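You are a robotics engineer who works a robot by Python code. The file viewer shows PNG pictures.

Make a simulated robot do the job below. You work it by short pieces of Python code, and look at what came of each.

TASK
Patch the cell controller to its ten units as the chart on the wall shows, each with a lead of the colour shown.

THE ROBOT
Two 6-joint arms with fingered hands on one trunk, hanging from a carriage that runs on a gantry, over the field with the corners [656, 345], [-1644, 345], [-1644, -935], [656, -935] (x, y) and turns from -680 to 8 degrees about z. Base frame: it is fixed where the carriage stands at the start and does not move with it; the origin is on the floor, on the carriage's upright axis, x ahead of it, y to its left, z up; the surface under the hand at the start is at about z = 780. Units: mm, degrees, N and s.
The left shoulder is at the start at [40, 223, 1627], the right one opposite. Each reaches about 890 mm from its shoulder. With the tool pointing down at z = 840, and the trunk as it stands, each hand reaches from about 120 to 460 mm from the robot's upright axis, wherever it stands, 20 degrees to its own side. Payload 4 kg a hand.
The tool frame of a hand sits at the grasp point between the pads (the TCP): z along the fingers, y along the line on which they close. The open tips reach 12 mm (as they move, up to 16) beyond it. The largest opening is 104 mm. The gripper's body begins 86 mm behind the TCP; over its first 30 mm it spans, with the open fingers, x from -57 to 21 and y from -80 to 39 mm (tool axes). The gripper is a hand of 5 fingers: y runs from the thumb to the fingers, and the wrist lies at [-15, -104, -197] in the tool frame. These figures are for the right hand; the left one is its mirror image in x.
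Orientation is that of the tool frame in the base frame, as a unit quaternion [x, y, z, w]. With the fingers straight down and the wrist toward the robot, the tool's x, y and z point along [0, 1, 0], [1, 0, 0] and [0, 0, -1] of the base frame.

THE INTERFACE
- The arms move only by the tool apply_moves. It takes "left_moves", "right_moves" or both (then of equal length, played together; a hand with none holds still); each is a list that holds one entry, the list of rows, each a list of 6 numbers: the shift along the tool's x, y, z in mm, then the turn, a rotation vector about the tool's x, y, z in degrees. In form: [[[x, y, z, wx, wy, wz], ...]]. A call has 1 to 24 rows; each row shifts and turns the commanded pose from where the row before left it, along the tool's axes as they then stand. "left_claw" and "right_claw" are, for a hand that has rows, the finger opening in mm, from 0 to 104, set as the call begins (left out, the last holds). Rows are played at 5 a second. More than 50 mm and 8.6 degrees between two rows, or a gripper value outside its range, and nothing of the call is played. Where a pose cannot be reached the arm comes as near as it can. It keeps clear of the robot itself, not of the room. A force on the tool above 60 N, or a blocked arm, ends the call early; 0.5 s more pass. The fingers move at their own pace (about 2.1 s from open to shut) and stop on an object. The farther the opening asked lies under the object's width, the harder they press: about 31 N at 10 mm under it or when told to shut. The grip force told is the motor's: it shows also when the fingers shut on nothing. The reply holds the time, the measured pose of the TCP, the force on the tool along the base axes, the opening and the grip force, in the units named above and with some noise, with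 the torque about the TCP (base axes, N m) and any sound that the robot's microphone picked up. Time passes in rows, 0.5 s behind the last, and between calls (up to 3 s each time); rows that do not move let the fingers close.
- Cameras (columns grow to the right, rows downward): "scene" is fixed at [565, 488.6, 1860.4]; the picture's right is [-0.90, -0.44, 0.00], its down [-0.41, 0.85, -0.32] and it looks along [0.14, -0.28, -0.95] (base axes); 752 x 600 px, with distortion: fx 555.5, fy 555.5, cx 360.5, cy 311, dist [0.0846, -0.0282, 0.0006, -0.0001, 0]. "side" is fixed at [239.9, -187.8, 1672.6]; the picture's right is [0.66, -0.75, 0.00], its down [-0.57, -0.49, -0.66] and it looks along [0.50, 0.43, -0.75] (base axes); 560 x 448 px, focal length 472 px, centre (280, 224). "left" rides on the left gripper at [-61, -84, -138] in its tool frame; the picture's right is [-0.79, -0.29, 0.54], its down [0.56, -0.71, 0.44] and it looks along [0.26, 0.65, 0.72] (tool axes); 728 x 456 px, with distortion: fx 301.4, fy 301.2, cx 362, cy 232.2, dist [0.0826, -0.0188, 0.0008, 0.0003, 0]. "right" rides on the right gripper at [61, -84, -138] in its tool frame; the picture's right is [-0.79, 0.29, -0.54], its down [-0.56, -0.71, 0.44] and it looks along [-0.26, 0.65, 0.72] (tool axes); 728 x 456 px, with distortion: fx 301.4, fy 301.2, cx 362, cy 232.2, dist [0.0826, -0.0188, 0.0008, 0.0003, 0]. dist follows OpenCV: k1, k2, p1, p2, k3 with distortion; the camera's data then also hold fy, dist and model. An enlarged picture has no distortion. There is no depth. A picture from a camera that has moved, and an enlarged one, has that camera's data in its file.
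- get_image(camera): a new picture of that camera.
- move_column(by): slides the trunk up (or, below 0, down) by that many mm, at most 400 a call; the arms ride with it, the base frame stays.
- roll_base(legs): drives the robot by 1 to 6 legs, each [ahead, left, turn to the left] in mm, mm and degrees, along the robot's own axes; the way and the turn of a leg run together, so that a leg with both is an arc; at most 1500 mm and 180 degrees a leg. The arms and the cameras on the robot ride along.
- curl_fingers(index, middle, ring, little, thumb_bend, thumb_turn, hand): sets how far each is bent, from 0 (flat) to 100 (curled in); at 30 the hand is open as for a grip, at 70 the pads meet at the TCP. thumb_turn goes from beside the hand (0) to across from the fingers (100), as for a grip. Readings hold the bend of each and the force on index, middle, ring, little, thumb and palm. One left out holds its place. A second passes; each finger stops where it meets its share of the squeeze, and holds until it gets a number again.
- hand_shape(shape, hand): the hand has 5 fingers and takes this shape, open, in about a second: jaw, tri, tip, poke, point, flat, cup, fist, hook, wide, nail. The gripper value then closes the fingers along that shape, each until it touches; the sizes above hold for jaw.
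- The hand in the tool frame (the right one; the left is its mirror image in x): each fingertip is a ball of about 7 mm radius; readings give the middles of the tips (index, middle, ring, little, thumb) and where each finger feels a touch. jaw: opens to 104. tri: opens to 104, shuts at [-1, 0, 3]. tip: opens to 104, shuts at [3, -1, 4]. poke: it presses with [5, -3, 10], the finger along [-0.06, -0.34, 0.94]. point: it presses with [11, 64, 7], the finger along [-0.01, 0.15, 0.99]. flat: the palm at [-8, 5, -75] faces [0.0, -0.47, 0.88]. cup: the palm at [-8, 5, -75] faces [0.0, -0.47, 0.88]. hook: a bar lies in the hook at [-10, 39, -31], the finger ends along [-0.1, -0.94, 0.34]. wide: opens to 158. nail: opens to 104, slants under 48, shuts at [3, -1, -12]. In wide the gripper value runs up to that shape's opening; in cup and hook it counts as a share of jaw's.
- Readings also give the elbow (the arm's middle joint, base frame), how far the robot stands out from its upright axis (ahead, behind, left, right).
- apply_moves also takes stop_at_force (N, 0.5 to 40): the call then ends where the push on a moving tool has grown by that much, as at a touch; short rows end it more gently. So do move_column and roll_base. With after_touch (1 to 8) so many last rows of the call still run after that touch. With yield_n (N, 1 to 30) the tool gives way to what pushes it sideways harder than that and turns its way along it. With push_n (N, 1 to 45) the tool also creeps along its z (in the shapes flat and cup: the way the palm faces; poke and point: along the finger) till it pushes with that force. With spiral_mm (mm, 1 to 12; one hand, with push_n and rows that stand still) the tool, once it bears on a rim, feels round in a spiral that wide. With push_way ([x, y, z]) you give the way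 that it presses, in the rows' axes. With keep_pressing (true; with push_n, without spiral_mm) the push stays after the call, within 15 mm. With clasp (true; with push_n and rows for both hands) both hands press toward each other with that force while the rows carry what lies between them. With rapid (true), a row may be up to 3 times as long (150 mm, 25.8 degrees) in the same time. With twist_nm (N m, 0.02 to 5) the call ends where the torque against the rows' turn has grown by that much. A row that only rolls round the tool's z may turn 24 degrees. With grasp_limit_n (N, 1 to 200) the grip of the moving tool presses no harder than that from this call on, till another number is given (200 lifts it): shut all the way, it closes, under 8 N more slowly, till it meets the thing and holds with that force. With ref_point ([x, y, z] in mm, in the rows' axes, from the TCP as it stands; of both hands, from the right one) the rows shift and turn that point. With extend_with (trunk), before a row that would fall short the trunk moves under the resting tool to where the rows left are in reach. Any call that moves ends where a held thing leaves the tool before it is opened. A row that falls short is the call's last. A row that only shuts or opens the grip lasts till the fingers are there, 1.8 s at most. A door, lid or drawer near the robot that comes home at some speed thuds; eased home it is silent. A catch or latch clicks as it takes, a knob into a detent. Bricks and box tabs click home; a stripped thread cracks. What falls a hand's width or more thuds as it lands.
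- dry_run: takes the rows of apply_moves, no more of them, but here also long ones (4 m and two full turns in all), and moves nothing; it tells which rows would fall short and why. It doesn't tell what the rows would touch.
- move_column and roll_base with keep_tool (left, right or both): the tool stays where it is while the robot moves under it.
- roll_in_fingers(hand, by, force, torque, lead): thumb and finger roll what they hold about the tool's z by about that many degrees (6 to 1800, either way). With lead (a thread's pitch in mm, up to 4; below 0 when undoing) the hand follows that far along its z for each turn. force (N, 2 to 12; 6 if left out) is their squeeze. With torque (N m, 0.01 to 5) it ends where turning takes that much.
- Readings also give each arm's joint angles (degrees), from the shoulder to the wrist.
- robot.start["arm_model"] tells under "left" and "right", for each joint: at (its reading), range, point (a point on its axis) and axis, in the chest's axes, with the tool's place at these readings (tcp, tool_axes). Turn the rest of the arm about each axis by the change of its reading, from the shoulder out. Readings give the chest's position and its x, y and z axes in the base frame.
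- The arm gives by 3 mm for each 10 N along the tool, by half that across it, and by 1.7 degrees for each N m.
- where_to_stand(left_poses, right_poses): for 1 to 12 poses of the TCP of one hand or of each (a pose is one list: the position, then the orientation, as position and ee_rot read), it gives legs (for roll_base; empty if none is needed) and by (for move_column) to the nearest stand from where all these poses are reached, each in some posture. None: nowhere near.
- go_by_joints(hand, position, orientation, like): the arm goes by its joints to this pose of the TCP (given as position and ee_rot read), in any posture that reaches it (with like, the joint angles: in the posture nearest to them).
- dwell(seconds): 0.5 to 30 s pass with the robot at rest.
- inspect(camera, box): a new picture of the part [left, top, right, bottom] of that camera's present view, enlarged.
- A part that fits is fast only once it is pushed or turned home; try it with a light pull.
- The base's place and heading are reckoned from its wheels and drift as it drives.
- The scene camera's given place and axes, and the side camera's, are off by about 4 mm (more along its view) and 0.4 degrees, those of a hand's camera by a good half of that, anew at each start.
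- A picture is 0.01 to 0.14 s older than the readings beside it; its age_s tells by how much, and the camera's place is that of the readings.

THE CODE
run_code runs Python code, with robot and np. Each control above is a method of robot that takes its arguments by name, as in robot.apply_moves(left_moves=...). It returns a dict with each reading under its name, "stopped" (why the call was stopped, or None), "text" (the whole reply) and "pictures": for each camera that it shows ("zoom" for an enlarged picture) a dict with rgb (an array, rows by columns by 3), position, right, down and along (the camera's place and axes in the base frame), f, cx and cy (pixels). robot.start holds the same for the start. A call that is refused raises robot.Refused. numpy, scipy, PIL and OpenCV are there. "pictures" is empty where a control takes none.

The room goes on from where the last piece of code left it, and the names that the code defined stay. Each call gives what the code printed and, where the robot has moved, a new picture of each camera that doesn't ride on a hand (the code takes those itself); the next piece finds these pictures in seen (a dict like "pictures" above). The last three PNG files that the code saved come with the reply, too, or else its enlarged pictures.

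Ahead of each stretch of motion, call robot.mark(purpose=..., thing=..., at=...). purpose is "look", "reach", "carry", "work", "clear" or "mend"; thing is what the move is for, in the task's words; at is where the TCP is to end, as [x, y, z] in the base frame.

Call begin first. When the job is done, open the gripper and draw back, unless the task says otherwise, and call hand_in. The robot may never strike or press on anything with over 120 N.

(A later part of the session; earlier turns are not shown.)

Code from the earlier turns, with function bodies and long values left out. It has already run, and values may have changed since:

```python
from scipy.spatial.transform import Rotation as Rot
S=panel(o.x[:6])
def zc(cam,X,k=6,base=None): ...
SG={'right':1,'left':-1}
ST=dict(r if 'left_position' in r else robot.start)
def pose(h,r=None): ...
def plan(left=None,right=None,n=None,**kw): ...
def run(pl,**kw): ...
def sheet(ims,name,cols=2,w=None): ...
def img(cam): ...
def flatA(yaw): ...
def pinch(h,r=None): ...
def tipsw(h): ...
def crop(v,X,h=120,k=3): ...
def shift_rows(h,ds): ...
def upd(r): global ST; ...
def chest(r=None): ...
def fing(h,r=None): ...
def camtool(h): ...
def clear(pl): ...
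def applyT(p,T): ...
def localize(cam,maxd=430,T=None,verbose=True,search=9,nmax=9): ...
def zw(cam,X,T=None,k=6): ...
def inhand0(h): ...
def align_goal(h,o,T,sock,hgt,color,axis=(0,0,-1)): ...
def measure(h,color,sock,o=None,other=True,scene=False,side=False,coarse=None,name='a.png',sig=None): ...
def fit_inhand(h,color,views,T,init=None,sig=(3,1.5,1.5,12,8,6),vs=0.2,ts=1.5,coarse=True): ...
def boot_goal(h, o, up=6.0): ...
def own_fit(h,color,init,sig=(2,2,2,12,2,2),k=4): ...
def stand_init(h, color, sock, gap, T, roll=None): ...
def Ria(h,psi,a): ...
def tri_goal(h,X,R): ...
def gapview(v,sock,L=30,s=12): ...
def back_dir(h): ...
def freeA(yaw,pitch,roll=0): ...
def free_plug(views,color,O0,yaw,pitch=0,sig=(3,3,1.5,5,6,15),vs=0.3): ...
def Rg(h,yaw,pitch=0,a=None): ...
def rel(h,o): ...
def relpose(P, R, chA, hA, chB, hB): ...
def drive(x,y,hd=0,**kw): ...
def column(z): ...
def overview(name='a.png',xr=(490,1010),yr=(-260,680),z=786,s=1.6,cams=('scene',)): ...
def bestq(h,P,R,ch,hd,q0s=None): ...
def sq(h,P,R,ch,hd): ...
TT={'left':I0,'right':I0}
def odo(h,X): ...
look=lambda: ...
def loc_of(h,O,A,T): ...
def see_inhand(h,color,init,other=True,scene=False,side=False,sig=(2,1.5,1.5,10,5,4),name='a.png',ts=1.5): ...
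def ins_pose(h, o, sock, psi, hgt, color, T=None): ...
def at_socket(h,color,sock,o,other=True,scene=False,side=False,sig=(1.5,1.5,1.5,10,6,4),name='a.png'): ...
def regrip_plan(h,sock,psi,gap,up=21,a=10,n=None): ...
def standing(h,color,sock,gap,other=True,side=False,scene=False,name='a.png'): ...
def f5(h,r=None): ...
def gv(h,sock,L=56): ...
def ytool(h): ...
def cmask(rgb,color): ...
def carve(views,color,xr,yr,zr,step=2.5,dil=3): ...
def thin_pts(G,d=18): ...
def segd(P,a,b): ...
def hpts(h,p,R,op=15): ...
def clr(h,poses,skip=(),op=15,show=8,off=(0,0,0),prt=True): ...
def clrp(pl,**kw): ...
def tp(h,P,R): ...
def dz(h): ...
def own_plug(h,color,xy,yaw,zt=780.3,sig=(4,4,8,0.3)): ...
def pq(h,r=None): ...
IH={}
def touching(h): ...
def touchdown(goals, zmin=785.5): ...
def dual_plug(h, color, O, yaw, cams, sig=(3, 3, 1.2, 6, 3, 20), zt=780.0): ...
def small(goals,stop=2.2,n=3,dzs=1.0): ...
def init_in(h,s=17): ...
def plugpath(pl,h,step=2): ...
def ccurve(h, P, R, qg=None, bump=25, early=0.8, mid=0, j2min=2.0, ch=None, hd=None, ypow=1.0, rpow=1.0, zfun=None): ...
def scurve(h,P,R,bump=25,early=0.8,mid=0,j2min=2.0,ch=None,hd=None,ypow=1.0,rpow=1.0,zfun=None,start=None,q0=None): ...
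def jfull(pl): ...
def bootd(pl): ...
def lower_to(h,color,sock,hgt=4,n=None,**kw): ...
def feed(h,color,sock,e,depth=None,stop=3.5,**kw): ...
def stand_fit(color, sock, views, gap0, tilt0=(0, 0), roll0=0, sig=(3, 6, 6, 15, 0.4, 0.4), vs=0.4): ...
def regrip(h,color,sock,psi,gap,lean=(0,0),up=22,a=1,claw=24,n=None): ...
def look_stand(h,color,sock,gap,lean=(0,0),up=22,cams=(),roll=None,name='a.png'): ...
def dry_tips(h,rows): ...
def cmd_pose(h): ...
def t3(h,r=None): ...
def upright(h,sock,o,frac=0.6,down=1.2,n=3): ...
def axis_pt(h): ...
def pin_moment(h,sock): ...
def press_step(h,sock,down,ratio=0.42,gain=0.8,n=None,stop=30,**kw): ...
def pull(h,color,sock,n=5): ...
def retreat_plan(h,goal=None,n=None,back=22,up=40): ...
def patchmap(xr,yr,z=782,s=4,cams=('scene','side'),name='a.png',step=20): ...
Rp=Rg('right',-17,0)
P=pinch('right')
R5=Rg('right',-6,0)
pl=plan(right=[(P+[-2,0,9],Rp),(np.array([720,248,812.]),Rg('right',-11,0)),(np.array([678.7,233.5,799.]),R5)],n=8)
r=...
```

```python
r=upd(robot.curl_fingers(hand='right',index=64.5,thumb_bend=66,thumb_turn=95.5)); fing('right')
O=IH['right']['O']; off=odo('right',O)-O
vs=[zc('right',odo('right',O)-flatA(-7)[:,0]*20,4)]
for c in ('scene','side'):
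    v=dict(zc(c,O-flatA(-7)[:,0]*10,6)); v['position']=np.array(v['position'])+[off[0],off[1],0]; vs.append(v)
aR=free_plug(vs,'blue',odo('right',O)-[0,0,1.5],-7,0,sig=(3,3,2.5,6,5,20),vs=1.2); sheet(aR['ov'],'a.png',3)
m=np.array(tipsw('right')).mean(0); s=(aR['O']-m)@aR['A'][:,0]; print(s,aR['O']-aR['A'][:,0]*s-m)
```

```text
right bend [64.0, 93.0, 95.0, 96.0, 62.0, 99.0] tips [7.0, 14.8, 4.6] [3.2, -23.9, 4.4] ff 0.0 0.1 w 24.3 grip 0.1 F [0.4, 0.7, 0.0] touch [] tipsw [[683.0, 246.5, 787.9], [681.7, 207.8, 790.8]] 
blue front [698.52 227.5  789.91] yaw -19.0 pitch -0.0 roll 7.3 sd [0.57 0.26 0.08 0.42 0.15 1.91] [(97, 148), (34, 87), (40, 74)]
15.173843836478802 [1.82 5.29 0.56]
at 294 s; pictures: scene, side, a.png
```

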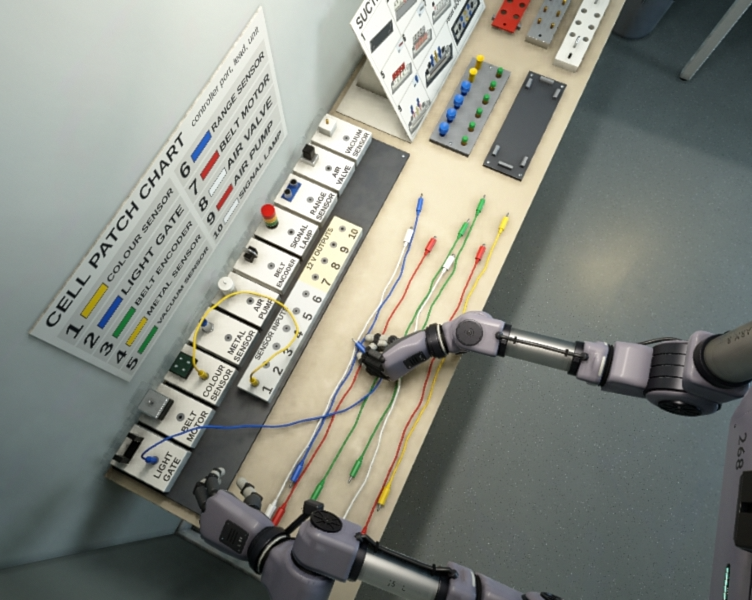

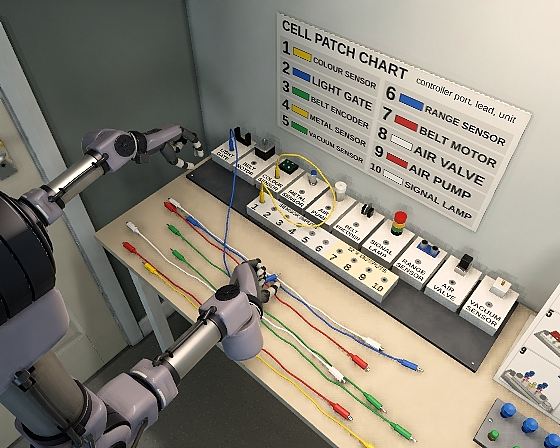

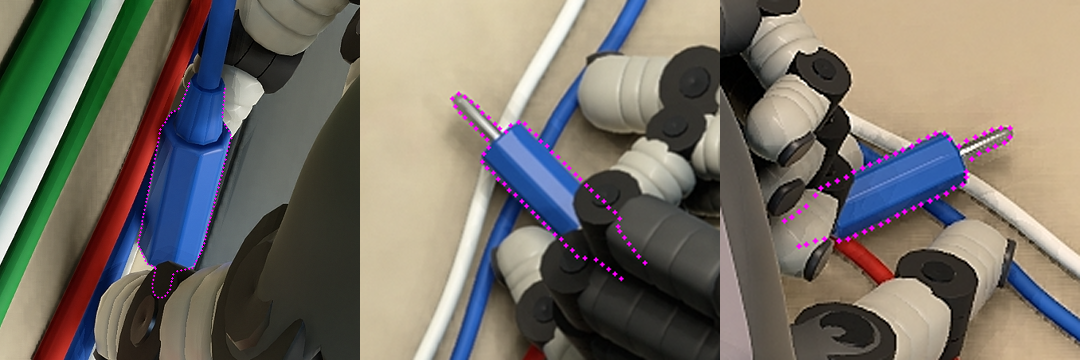

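```python
R1=Rg('right',-14,0); mid=aR['O']-aR['A'][:,0]*17.5; Pg=np.r_[(mid-R1[:,1]*1.0)[:2],790.3]
pl=plan(right=[(Pg,R1)],n=2); jfull(pl); r=run(pl); fing('right'); print(pinch('right'),Pg)
r=upd(robot.curl_fingers(hand='right',index=65,thumb_bend=66.5,thumb_turn=95.5)); fing('right')
```

```text
right 3 rows; end q [ -10.   -6.   87.   59.  -21. -143.] j2 margin 5.7 err 0.0 min|q6| 21 max joint step 3 row max 1 mm 2.7 deg
  right bend [64.0, 93.0, 95.0, 96.0, 61.0, 98.0] tips [7.0, 14.8, 4.6] [3.8, -23.7, 4.2] ff 0.0 0.1 w 24.3 grip 0.0 F [-0.4, -1.0, -0.3] touch [] tipsw [[687.1, 249.5, 788.7], [680.2, 211.6, 791.1]] 
[683.45 233.82 790.06] [681.76 232.22 790.3 ]
  right bend [65.0, 93.0, 95.0, 96.0, 65.0, 98.0] tips [6.5, 14.5, 4.1] [5.4, -13.2, 2.6] ff 0.1 0.1 w 13.6 grip 0.0 F [0.0, -0.6, -0.4] touch [] tipsw [[686.5, 249.8, 789.2], [679.9, 222.8, 790.4]]
at 296 s; pictures: scene, side
```

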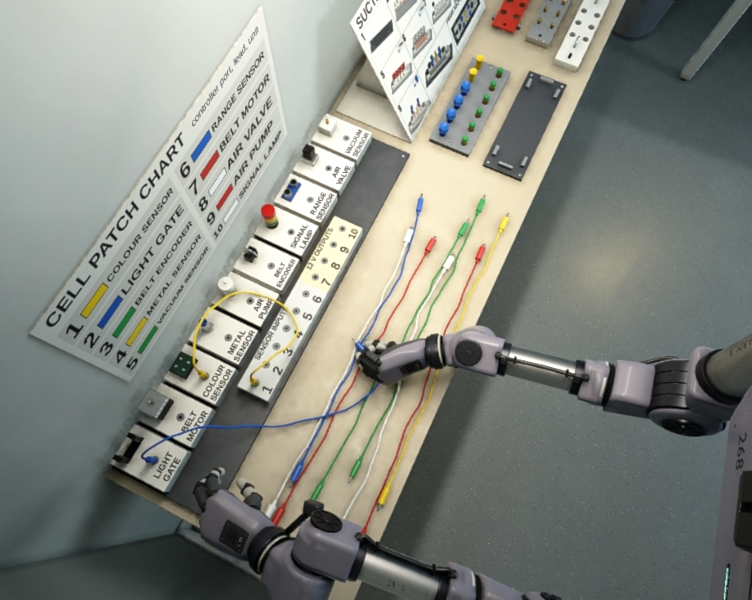

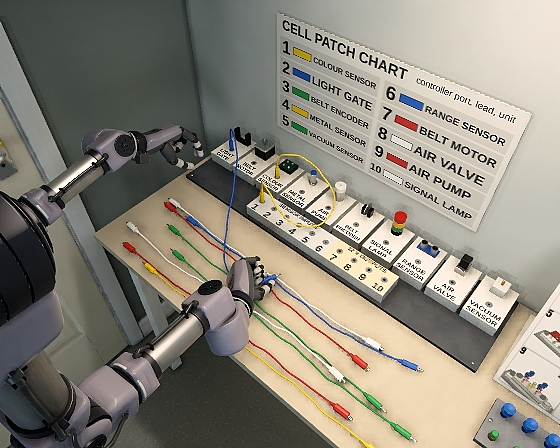

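```python
r=upd(robot.curl_fingers(hand='right',index=70,thumb_bend=69.3,thumb_turn=95.5)); pq('right'); print(r['right_bend'])
IH['right']=see_inhand('right','blue',init_in('right',16),other=False,side=True,scene=True,sig=(3,1.5,2,12,5,8))
```

```text
right t 297.6 w 5.8 ff 9.1 9.7 F [0.4, -0.6, 1.2] tips [[5.7, 11.4, 5.4], [6.3, -9.8, 4.1]]  I off(up-side,axial) [-0.9  0.2] T off(up-side,axial) [0.3 1. ] pinch [683.1 234.1 790. ]  
[64.0, 93.0, 95.0, 96.0, 70.0, 98.0]
right x [-0.09 -0.6   0.59 -8.83  5.37  6.96 -0.31 -1.09 -0.71] sd [1.03 0.71 0.26 3.8  0.97 1.02 1.13 0.56 0.79] [(22, 100), (3, 85), (7, 69)] 
   tip [715.18 233.12 785.97] dir [ 0.99 -0.12 -0.09] tilt 84.6 in tool: O [ 0.46  1.74 19.61] d [-0.37  0.09  0.93]
   pinch 15.9 behind the front; axis - pinch (base) [-0.08 -0.45 -0.32]
at 298 s; pictures: scene, side, a.png
```

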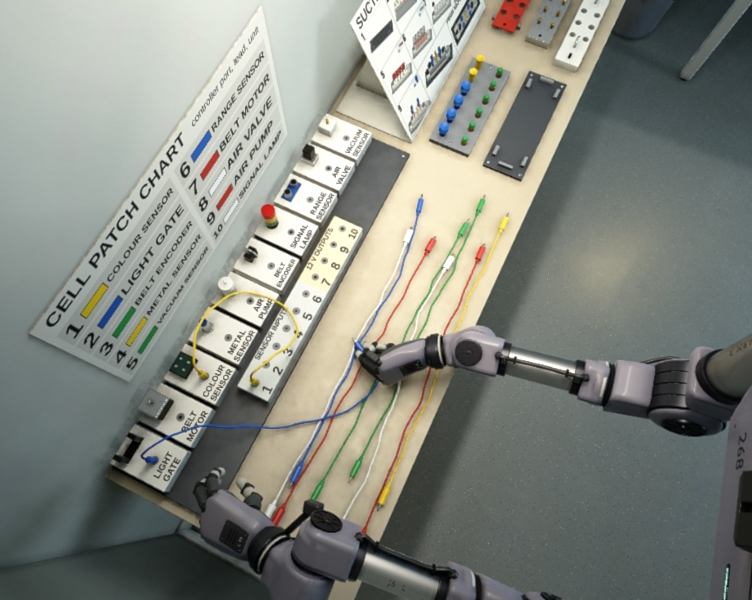

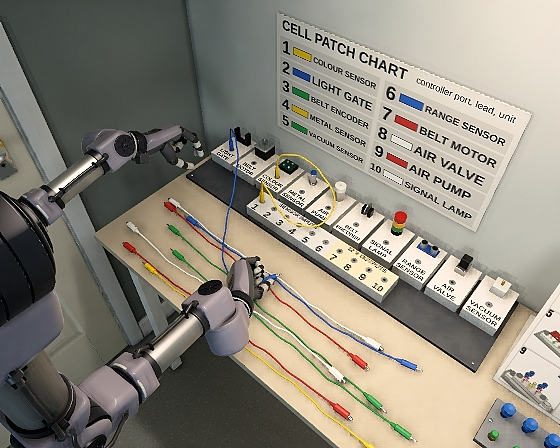

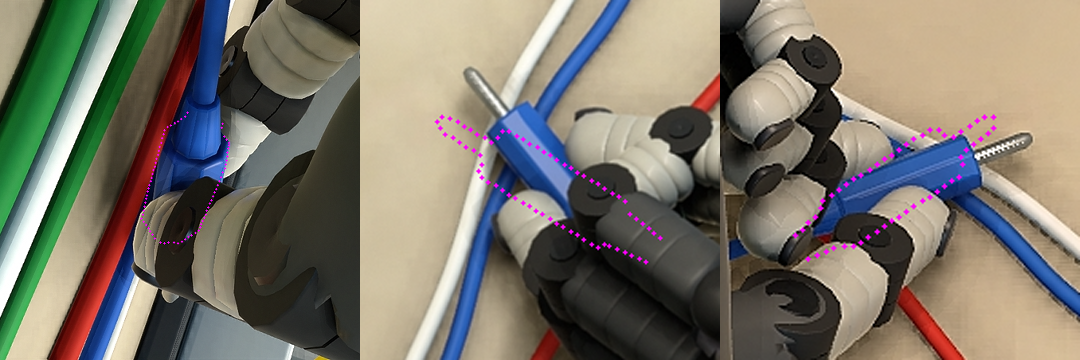

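```python
def multi_inhand(h,color,s=17,yaws=(-14,0,14),pitches=(0,),other=False,scene=False,side=False,name='a.png'):
    oh_='right' if h=='left' else 'left'; T=TT[h]; p,R=pose(h); O0,A0=init_in(h,s); c=O0-A0[:,0]*s; Pw=T[0]@(p+R@c)+T[1]
    vs=[zw(h,Pw,T,4)]+([zw(oh_,Pw,TT[oh_],6)] if other else [])+([zw('scene',Pw)] if scene else [])+([zw('side',Pw)] if side else []); vs=[v for v in vs if v is not None]
    import io,contextlib; best=None
    for y in yaws:
      for pt in pitches:
        A=A0@Rot.from_rotvec(np.radians([0,pt,y])).as_matrix()
        with contextlib.redirect_stdout(io.StringIO()) as f: o=fit_inhand(h,color,vs,T,init=(c+A[:,0]*s,A),sig=(3,1.5,1.8,12,5,6))
        sc=sum(q[0] for q in o['q'])
        if best is None or sc>best[0]: best=(sc,o,f.getvalue())
    print(best[2].strip()); o=best[1]; rel(h,o); o['views']=vs; sheet(o['ov'],name,4); return o
IH['right']=multi_inhand('right','blue',scene=True,side=True)
P_,R_=ins_pose('right',IH['right'],'p2',100,85,'blue'); ch,hd=chest(); qg,_,_=bestq('right',P_,R_,ch,hd); print(P_,qg)
zf=lambda t:790+ (P_[2]-790)*(1-(1-t)**2.2)+12*np.sin(np.pi*t)
w=ccurve('right',P_,R_,qg,zfun=zf,mid=-12,ypow=1.3,rpow=1.25); pl=plan(right=w,n=22); jfull(pl); clr('right',pl['right'],op=11,show=15); plugpath(pl,'right')
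```

```text
right x [ 1.01 -1.94  1.76 -7.27 -1.52  2.77  0.04 -1.08 -0.58] sd [0.65 0.67 0.09 2.09 0.19 0.39 0.87 0.33 0.45] [(37, 144), (39, 86), (36, 74)] 
   tip [714.16 221.8  790.94] dir [ 0.91 -0.42  0.02] tilt 91.4 in tool: O [-3.06 -5.15 19.22] d [-0.47 -0.23  0.85]
   pinch 17.9 behind the front; axis - pinch (base) [-0.86 -1.79  0.93]
[830.74 347.51 938.38] [ 23.63 -10.23   0.    74.28  20.89 -48.7   -2.76]
  right 22 rows; end q [ 24. -10.  74.  21. -49.  -3.] j2 margin 2.1 err 0.0 min|q6| 23 max joint step 12 row max 26 mm 5.0 deg
   right clear: >15
right [[716, 222, 803, 9, -4, 0], [731, 231, 842, 9, -4, -1], [743, 242, 868, 8, -4, -3], [755, 253, 885, 8, -4, -4], [766, 265, 897, 7, -4, -6], [777, 278, 905, 6, -4, -7], [787, 290, 910, 5, -3, -8], [798, 303, 911, 4, -3, -9], [808, 317, 911, 3, -2, -9], [818, 330, 909, 1, -1, -10], [828, 344, 907, 0, 0, -10]]
at 298 s; pictures: a.png
```

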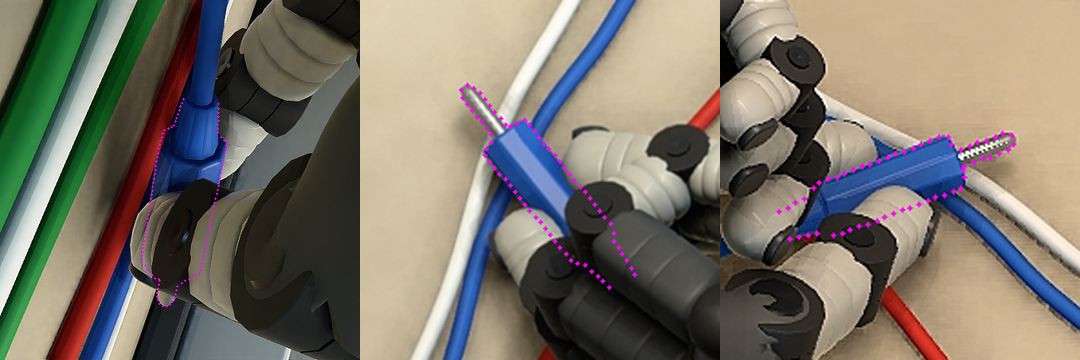

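```python
robot.mark(purpose='carry',thing='blue plug to port 2',at=[830,347,875])
P2,R2=ins_pose('right',IH['right'],'p2',100,22,'blue')
pl=plan(right=w[:-1]+[(P_+[3,0,-3],R_),(P2+[3,0,30],R2),(P2,R2)],n=24); jfull(pl)
r=run(pl); pq('right')
if not r['stopped']: IH['right']=at_socket('right','blue','p2',IH['right'],scene=True,sig=(1.5,1.5,1.5,10,8,6))
sheet([img('left'),img('right')],'b.png',2,w=600)
```

```text
right 24 rows; end q [ 25.  -9.  61.  28. -38. -10.] j2 margin 2.0 err 0.0 min|q6| 23 max joint step 12 row max 28 mm 5.1 deg
  right t 303.2 w 5.6 ff 9.3 9.3 F [-0.2, -0.5, 0.2] tips [[6.2, 11.8, 5.8], [6.3, -8.9, 2.7]]  I off(up-side,axial) [-0.5 -1.1] T off(up-side,axial) [-0.5  1.7] pinch [830.9 346.1 875.9]  
right 10 marks, residual med 0.05 max 0.11 panel-odom at pinch [0.56 0.78 0.6 ] rot [0.03 0.12 0.04]
left 14 marks, residual med 0.02 max 0.10 panel-odom at pinch [-0.06 -1.16  1.16] rot [-0.06  0.07 -0.05]
right x [-0.8   2.08 -1.74  6.08  1.58 -0.4   0.16  0.21  0.17] sd [0.45 0.48 0.07 1.36 0.25 0.16 0.45 0.34 0.45] [(39, 146), (77, 214), (15, 38)] 
   tip [833.18 350.   845.14] dir [-0.01  0.02 -1.  ] tilt 1.3 in tool: O [-0.68 -3.4  20.04] d [-0.45 -0.23  0.86]
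   pinch 17.9 behind the front; axis - pinch (base) [-0.83  0.93  0.02]
   tip - socket [ 0.58  0.68 23.16]
at 303 s; pictures: scene, side, a.png, b.png
```

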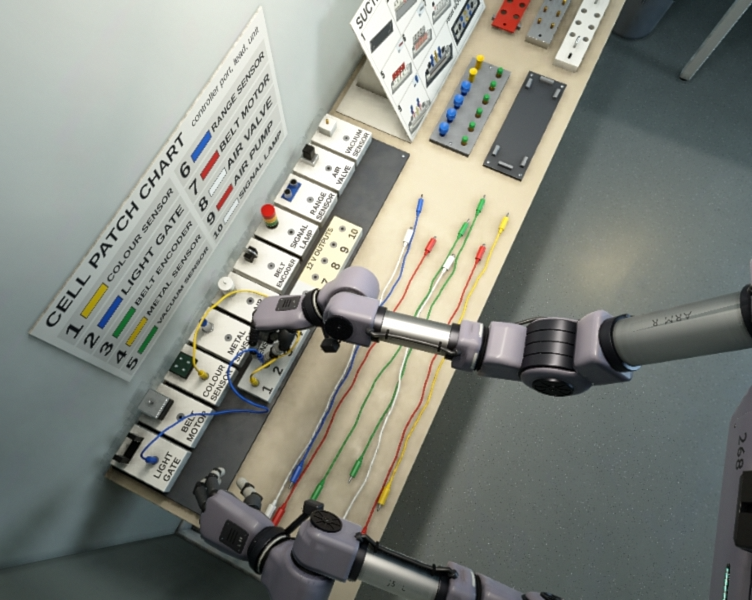

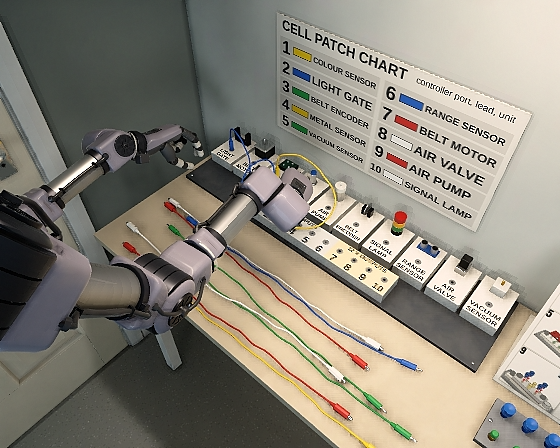

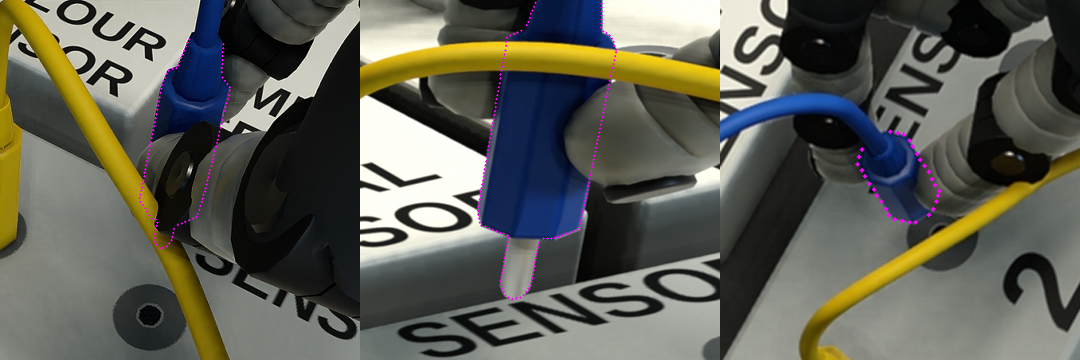

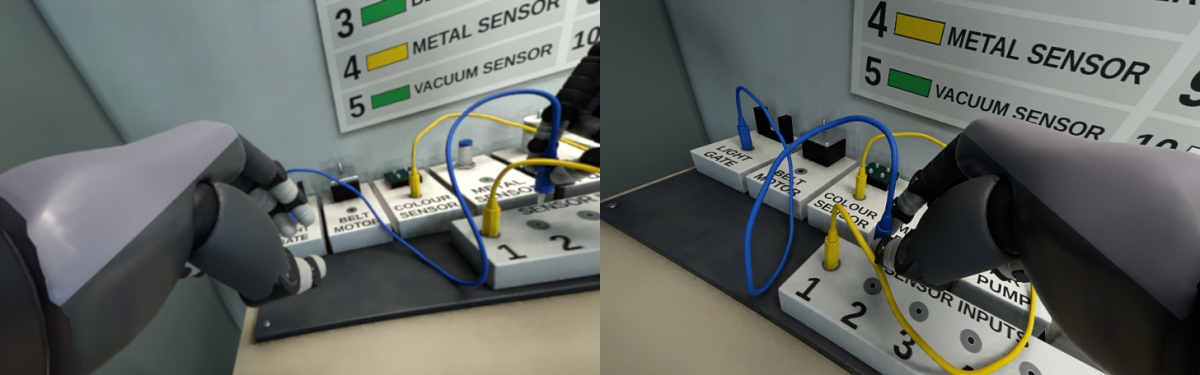

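```python
e=lower_to('right','blue','p2',4,scene=True)
if np.linalg.norm(e[:2])<3.5 and e[2]>1.5: e=feed('right','blue','p2',e,depth=9,stop=6.5,scene=True)
```

```text
right clear: >6
  right t 304.3 w 5.6 ff 9.3 9.3 F [0.4, 0.8, 0.1] tips [[6.2, 11.8, 5.8], [6.3, -8.9, 2.7]]  I off(up-side,axial) [-0.1 -0.8] T off(up-side,axial) [-0.3  1.2] pinch [829.3 345.2 857.6]  
   tracking [-0.9 -0.9  0.9]
right 6 marks, residual med 0.08 max 0.33 panel-odom at pinch [ 0.59  1.31 -0.32] rot [0.06 0.16 0.01]
left 12 marks, residual med 0.03 max 0.08 panel-odom at pinch [-0.27 -1.13  0.95] rot [-0.05  0.05 -0.03]
right x [-0.84  1.13  0.07  0.64  0.4   0.08 -0.01  0.67 -0.13] sd [0.39 0.36 0.07 1.07 0.14 0.14 0.37 0.28 0.42] [(40, 145), (82, 210), (15, 38)] 
   tip [832.47 349.76 826.45] dir [-0.01  0.01 -1.  ] tilt 0.7 in tool: O [-0.35 -2.08 19.6 ] d [-0.44 -0.23  0.87]
   pinch 17.0 behind the front; axis - pinch (base) [0.29 1.1  0.  ]
   tip - socket [-0.12  0.44  4.48]
  right t 305.9 w 5.6 ff 9.1 11.0 F [-1.7, -0.6, 4.1] tips [[6.2, 11.8, 5.8], [7.3, -8.0, 3.7]]  I off(up-side,axial) [-0.3 -1.4] T off(up-side,axial) [0.2 0.2] pinch [830.8 346.2 845.2]  
   moved [  1.5   1.  -12.4]
right 9 marks, residual med 0.03 max 0.10 panel-odom at pinch [ 1.68  0.55 -0.08] rot [0.03 0.23 0.01]
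left 9 marks, residual med 0.01 max 0.05 panel-odom at pinch [-0.29 -1.    1.  ] rot [-0.03  0.05 -0.02]
right x [-0.09 -0.37 -0.21 -2.44  1.22 -3.63 -0.22 -0.3   0.45] sd [0.44 0.49 0.09 0.93 0.26 0.22 0.47 0.39 0.45] [(43, 154), (82, 210), (13, 38)] 
   tip [832.34 349.49 815.07] dir [-0.08  0.02 -1.  ] tilt 4.5 in tool: O [ 0.33 -3.47 19.42] d [-0.41 -0.3   0.86]
   pinch 16.9 behind the front; axis - pinch (base) [-0.49  0.48  0.04]
   tip - socket [-0.25  0.17 -6.91]
at 306 s; pictures: scene, side, a.png
```

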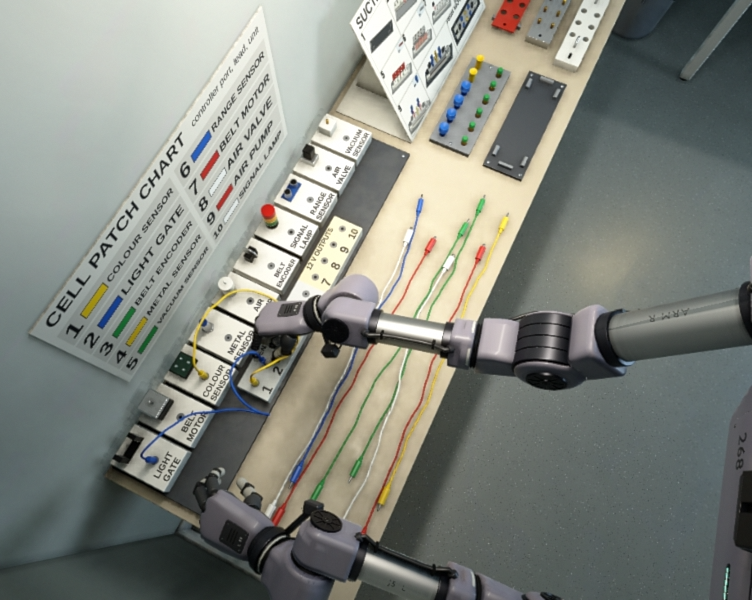

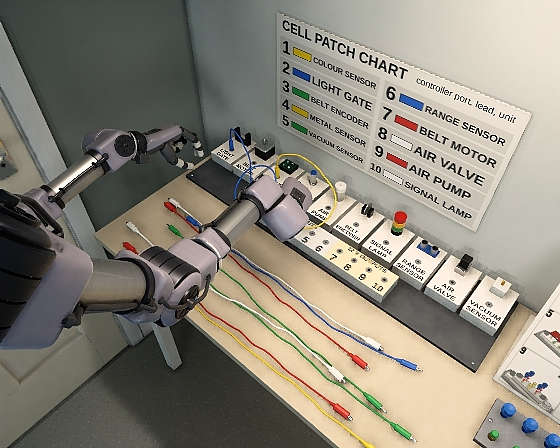

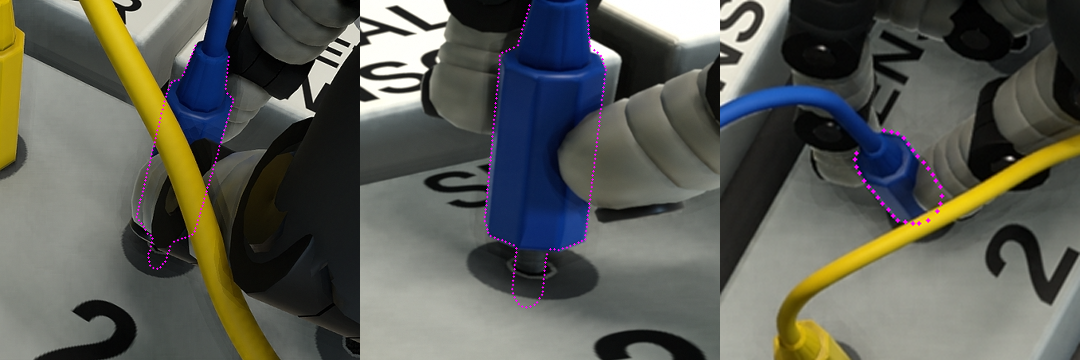

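```python
import inspect
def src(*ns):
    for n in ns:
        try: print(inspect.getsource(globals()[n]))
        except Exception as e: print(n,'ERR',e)
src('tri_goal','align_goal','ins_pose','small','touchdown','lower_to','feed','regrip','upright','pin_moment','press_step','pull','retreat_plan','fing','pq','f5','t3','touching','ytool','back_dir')
```

```text
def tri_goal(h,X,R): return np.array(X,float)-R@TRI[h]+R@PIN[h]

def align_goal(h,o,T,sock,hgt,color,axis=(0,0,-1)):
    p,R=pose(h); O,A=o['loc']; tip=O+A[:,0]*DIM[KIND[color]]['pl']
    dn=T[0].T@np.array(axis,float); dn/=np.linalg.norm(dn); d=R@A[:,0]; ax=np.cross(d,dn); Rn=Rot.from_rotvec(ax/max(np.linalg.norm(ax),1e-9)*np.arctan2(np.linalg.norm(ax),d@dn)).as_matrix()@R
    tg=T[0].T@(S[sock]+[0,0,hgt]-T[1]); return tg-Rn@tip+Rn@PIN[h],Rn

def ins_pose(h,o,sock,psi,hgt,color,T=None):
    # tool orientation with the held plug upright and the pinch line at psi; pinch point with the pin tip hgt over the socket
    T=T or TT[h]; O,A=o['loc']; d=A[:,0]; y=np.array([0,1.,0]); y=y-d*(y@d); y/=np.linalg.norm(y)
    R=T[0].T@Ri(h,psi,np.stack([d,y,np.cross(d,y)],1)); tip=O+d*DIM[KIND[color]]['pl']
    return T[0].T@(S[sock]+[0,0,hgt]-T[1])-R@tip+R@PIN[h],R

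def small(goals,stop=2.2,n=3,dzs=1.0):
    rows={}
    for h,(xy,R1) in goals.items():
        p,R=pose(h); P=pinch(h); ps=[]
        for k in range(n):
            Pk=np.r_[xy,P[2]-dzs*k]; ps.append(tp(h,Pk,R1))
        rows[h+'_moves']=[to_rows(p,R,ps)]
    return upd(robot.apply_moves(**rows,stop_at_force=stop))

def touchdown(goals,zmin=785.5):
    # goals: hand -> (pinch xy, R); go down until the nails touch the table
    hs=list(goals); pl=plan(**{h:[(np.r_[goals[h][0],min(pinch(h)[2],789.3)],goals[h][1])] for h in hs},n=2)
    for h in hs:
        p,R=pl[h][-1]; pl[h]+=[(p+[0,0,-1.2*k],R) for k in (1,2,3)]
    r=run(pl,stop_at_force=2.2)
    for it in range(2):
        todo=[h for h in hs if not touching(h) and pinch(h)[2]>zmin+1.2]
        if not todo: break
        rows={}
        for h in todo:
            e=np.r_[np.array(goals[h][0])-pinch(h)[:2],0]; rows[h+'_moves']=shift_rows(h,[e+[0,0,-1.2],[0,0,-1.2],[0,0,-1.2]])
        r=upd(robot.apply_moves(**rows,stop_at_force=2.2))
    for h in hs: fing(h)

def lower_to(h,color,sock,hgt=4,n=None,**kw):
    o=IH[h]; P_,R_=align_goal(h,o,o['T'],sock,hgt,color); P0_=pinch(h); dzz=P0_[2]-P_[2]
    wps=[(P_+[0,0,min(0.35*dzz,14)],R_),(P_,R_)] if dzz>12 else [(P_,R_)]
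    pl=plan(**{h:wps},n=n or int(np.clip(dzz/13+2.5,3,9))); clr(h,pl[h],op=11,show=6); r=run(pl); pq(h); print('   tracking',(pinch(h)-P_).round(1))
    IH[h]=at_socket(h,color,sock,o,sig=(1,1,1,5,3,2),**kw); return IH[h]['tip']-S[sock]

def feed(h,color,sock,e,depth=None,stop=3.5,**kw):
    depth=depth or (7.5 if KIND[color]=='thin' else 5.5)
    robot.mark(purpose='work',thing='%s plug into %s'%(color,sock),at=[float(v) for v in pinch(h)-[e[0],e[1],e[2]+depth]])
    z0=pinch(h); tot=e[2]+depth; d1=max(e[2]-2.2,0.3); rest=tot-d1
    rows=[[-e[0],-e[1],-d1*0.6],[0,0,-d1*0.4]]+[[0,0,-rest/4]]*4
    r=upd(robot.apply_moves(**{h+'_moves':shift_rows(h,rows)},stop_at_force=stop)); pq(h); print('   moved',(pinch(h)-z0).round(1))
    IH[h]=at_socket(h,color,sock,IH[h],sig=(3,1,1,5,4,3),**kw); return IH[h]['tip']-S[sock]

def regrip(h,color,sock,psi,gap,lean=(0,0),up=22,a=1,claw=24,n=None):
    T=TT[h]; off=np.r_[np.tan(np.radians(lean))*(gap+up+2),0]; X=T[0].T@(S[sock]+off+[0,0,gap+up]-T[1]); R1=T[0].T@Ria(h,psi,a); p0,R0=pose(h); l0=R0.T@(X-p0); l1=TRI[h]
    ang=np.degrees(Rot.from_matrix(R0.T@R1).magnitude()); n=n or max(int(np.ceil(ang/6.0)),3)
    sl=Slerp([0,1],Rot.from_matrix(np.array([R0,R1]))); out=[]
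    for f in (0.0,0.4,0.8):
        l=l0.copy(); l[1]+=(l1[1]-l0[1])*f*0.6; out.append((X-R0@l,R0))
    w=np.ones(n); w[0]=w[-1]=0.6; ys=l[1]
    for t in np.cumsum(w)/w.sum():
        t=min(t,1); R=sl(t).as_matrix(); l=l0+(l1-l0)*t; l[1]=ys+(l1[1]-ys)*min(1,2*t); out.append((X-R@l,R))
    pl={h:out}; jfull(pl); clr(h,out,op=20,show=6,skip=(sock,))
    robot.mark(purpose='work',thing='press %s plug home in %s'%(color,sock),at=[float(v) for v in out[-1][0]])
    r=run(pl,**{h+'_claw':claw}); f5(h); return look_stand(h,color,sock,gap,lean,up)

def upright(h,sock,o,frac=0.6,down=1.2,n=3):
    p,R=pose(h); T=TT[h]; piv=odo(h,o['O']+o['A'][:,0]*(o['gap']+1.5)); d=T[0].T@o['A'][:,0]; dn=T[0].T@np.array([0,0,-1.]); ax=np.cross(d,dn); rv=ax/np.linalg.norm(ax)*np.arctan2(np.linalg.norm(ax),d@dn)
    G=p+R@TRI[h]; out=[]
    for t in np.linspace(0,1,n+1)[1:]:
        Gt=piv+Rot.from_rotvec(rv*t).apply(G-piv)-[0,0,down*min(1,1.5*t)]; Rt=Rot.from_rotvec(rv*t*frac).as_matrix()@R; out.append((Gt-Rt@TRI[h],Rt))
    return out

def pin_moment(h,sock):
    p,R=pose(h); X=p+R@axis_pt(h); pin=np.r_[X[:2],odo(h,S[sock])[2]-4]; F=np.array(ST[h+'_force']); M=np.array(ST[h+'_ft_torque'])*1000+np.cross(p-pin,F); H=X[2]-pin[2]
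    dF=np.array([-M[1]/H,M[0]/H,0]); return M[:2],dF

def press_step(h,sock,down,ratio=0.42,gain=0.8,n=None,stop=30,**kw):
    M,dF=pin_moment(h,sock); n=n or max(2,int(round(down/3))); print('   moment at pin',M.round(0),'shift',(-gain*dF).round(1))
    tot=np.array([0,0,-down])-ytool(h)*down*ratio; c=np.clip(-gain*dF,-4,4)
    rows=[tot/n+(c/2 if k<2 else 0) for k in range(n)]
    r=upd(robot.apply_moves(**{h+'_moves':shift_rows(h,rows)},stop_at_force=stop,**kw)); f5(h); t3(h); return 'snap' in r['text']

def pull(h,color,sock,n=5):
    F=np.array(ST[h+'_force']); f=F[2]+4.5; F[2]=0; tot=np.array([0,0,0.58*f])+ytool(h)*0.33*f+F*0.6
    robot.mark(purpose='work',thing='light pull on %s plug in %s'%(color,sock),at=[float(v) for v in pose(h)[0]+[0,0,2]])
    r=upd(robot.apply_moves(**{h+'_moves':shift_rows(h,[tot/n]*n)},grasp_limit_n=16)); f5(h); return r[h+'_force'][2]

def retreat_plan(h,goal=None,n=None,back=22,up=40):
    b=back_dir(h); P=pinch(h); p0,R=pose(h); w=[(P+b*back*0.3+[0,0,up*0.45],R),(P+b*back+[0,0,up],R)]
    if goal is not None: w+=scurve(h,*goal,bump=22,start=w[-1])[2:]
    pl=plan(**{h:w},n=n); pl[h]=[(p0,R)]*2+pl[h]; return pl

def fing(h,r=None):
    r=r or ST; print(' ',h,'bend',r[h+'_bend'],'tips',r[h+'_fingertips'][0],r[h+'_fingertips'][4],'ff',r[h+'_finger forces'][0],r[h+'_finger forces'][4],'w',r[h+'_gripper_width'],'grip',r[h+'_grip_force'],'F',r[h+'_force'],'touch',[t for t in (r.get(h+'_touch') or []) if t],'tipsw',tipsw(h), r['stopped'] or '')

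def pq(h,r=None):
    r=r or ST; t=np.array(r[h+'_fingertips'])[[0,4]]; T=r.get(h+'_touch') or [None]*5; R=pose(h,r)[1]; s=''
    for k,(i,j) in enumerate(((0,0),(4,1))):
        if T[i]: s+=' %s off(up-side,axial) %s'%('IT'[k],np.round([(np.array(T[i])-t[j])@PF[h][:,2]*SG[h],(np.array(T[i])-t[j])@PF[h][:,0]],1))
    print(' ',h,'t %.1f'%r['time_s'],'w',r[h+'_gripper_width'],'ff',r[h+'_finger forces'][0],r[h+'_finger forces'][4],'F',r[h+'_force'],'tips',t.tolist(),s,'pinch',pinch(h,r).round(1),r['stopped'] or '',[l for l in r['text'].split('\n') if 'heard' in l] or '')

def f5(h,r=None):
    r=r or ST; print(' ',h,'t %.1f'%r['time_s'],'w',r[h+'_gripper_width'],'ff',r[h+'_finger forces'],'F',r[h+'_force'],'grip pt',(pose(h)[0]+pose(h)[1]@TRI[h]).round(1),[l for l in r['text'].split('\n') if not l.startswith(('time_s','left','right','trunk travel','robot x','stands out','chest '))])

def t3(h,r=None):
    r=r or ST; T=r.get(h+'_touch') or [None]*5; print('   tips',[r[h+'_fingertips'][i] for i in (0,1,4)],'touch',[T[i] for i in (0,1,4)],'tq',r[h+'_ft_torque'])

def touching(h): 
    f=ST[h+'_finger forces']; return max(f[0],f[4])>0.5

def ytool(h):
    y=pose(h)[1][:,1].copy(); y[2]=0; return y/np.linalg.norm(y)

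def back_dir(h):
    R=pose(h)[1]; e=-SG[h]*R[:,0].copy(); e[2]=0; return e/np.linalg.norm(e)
at 306 s; pictures: none, as the robot has not moved
```

```python
ch,hd=chest(); h='right'; sock='p2'; T=TT[h]
y=pose(h)[1][:,1]; print('psi now',np.degrees(np.arctan2(y[0],-y[1]*SG[h])), 'q',ST['right_joint angles'])
for psi in (108,112,115,118,122,126):
  for a in (3,6,9):
    X=T[0].T@(S[sock]+[2,0,7.1+22]-T[1]); R1=T[0].T@Ria(h,psi,a)
    print(psi,a,sq(h,tri_goal(h,X,R1),R1,ch,hd))
o=look_stand('right','blue','p2',7.1,(4.5,-1))
pq('right')
```

```text
psi now 100.0468568151442 q [27.0, -8.1, 0.0, 53.5, 31.4, -32.7, -15.2]
108 3 [ 33 -17  45 -12 -40   1] e0 j0
108 6 [ 33 -16  46  -7 -41  -1] e0 j1
108 9 [ 34 -15  46  -2 -42  -3] e0 j2
112 3 [ 34 -16  45  -7 -41  -6] e0 j1
112 6 [ 34 -15  46  -2 -42  -7] e0 j2
112 9 [ 34 -14  46   3 -43  -9] e0 j3
115 3 [ 34 -15  45  -3 -42 -10] e0 j2
115 6 [ 35 -14  46   2 -43 -12] e0 j3
115 9 [ 35 -13  45   6 -44 -13] e0 j4
118 3 [ 35 -15  45   0 -43 -15] e0 j2
118 6 [ 35 -14  45   5 -44 -17] e0 j4
118 9 [ 36 -13  45  10 -45 -18] e0 j5
122 3 [ 36 -14  45   5 -45 -21] e0 j4
122 6 [ 37 -13  44   9 -46 -22] e0 j5
122 9 [ 38 -12  43  14 -47 -23] e0 j7
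126 3 [ 37 -13  44   9 -46 -27] e0 j5
126 6 [ 38 -12  43  13 -47 -28] e0 j6
126 9 [ 39 -11  41  18 -48 -29] e0 j8
   p2 gap 7.1 lean (x,y) [ 4.4 -1. ] roll 14 sd [0.23 0.19 0.15] [(39, 153), (89, 213)]
   plug axis - grip centre [-0.4  8.9  9. ] in tool [11.8  3.2 -3.5]
  right t 305.9 w 5.6 ff 9.1 11.0 F [-1.7, -0.6, 4.1] tips [[6.2, 11.8, 5.8], [7.3, -8.0, 3.7]]  I off(up-side,axial) [-0.3 -1.4] T off(up-side,axial) [0.2 0.2] pinch [830.8 346.2 845.2]
at 306 s; pictures: a.png
```

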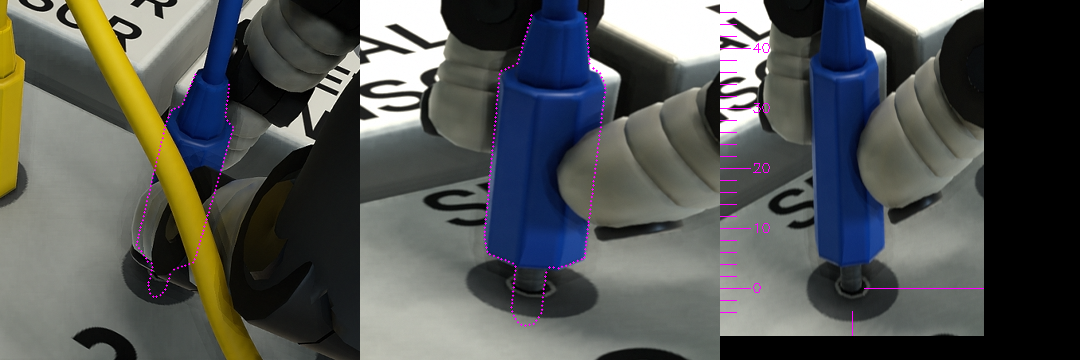

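```python
o=regrip('right','blue','p2',118,7.1,(4.0,-1.0),a=6,claw=22); t3('right')
```

```text
right 8 rows; end q [ 35. -14.  45.   5. -45. -17.] j2 margin 3.9 err 0.0 min|q6| 33 max joint step 7 row max 3 mm 6.7 deg
   right clear: >6
  right t 308.4 w 20.9 ff [0.0, 0.0, 0.0, 0.0, 0.0, 0.0] F [0.0, 0.1, -0.5] grip pt [830.3 346.9 849.3] []
   p2 gap 6.8 lean (x,y) [-0.3 -2.3] roll 14 sd [0.34 0.2  0.15] [(55, 120), (97, 211)]
   plug axis - grip centre [ 1.5 -0.1  1.3] in tool [-0.7  1.4 -1.3]
   tips [[6.9, 18.6, 4.3], [-9.6, 18.8, 4.4], [0.5, -19.2, 2.6]] touch [None, None, None] tq [0.05, -0.01, -0.02]
at 308 s; pictures: scene, side, a.png
```

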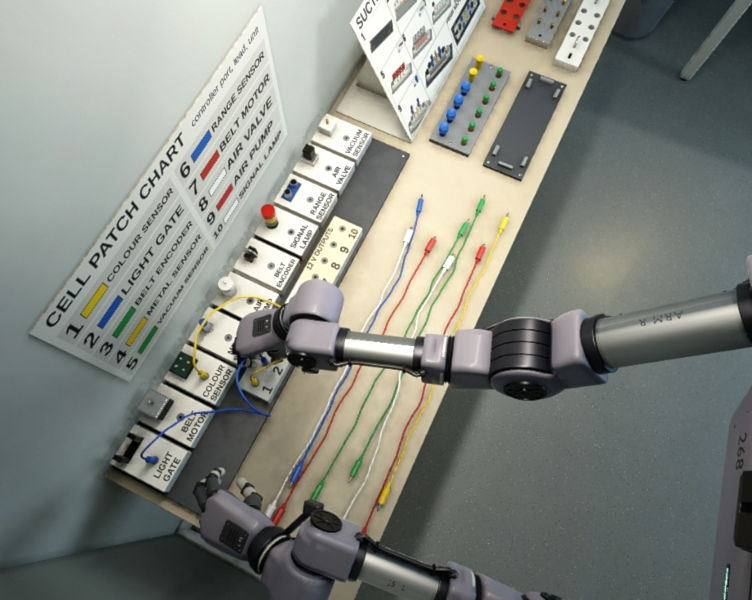

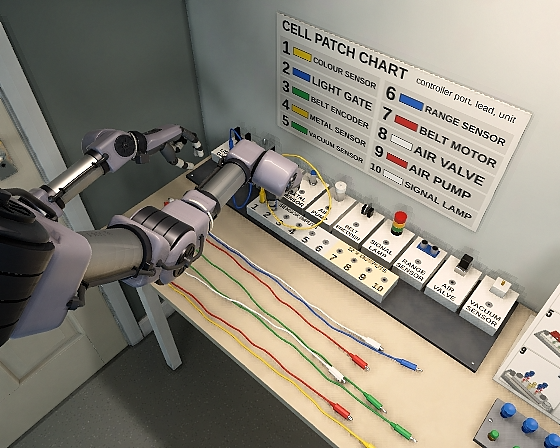

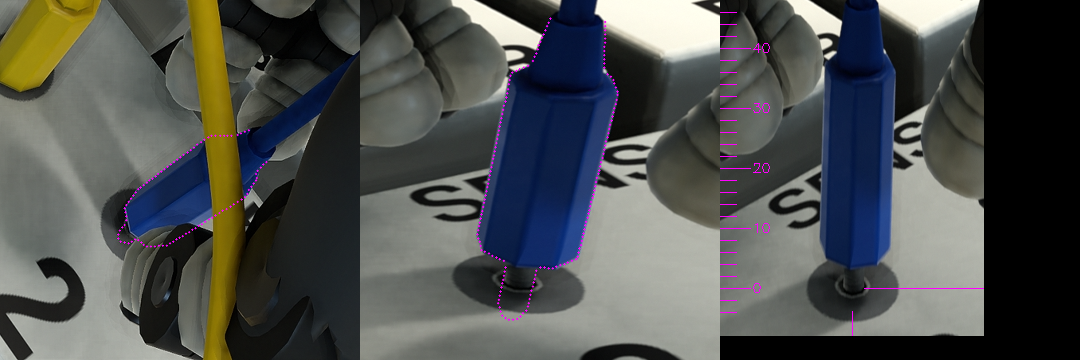

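```python
h='right'; sock='p2'
d=o['d'].copy(); d[2]=0
r=upd(robot.apply_moves(right_moves=shift_rows(h,[d*0.8,[0,0,0],[0,0,0]]),right_claw=0,grasp_limit_n=12)); f5(h); t3(h)
o=look_stand(h,'blue',sock,6.8,(0,-1))
```

```text
right t 309.5 w 2.2 ff [1.4, 1.4, 0.0, 0.1, 4.0, 0.0] F [-1.4, 0.0, -0.5] grip pt [833.2 346.7 849.5] []
   tips [[6.1, 8.2, 4.2], [-10.1, 9.1, 3.8], [-0.5, -10.6, 3.0]] touch [[3.1, 4.9, 3.1], [-5.3, 4.3, 3.6], [-1.0, -3.8, 3.9]] tq [0.0, 0.01, 0.01]
   p2 gap 6.8 lean (x,y) [ 3.4 -0.6] roll 39 sd [0.36 0.22 0.16] [(43, 130), (82, 214)]
   plug axis - grip centre [-0.1  1.   1.1] in tool [ 1.1  0.4 -1. ]
at 310 s; pictures: scene, side, a.png
```

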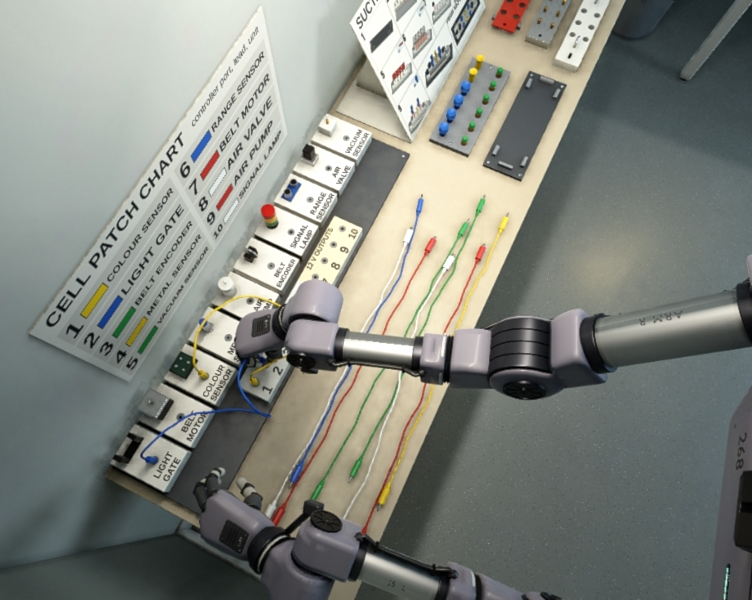

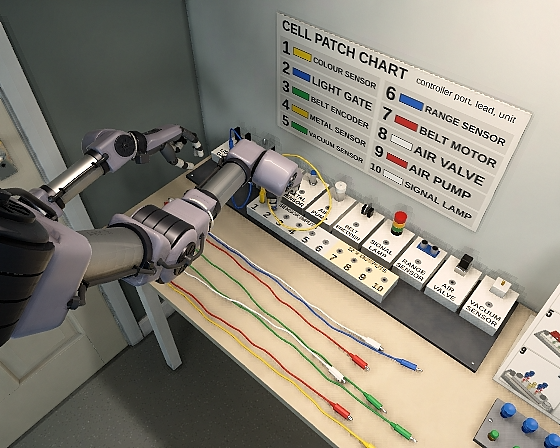

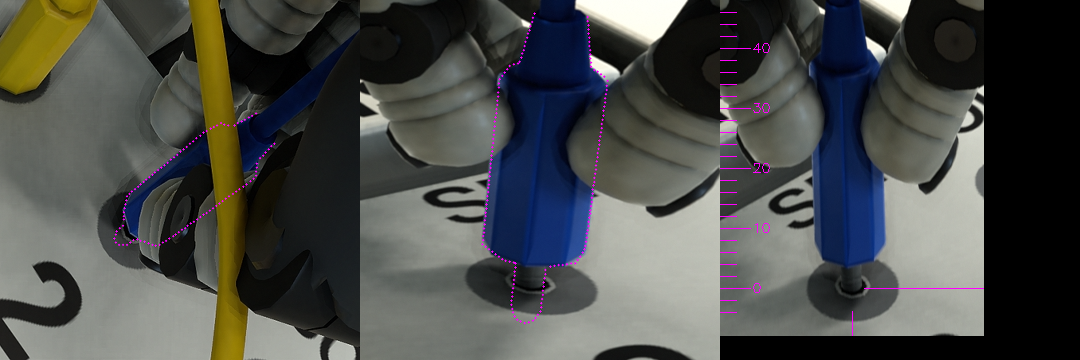

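```python
s=press_step(h,sock,12,grasp_limit_n=200); print(s)
if not s:
    s=press_step(h,sock,9,ratio=0.36,stop=18); print(s)
gv(h,sock)
```

```text
moment at pin [ -0. -40.] shift [-1.  0. -0.]
  right t 310.7 w 1.7 ff [17.5, 17.2, 0.1, 0.0, 37.3, 0.1] F [-3.7, -0.8, 17.2] grip pt [833.6 346.9 846.8] []
   tips [[6.1, 8.2, 4.2], [-10.1, 9.1, 3.8], [-0.9, -5.9, 2.6]] touch [[3.8, 5.8, 2.6], [-7.2, 5.7, 5.5], [-1.4, -2.2, 2.5]] tq [0.0, -0.03, 0.02]
False
   moment at pin [ 22. -81.] shift [-2.2 -0.6 -0. ]
  right t 311.8 w 2.0 ff [21.0, 21.1, 0.0, 0.1, 38.9, 0.0] F [-3.0, 0.3, 28.7] grip pt [831.1 346.1 845.8] []
   tips [[6.6, 10.0, 3.7], [-10.1, 9.1, 3.8], [-1.0, -4.7, 1.8]] touch [[3.7, 7.5, 4.7], [-6.0, 5.8, 6.2], [-1.0, -0.9, 3.2]] tq [0.02, -0.12, 0.01]
False
at 312 s; pictures: scene, side, a.png
```

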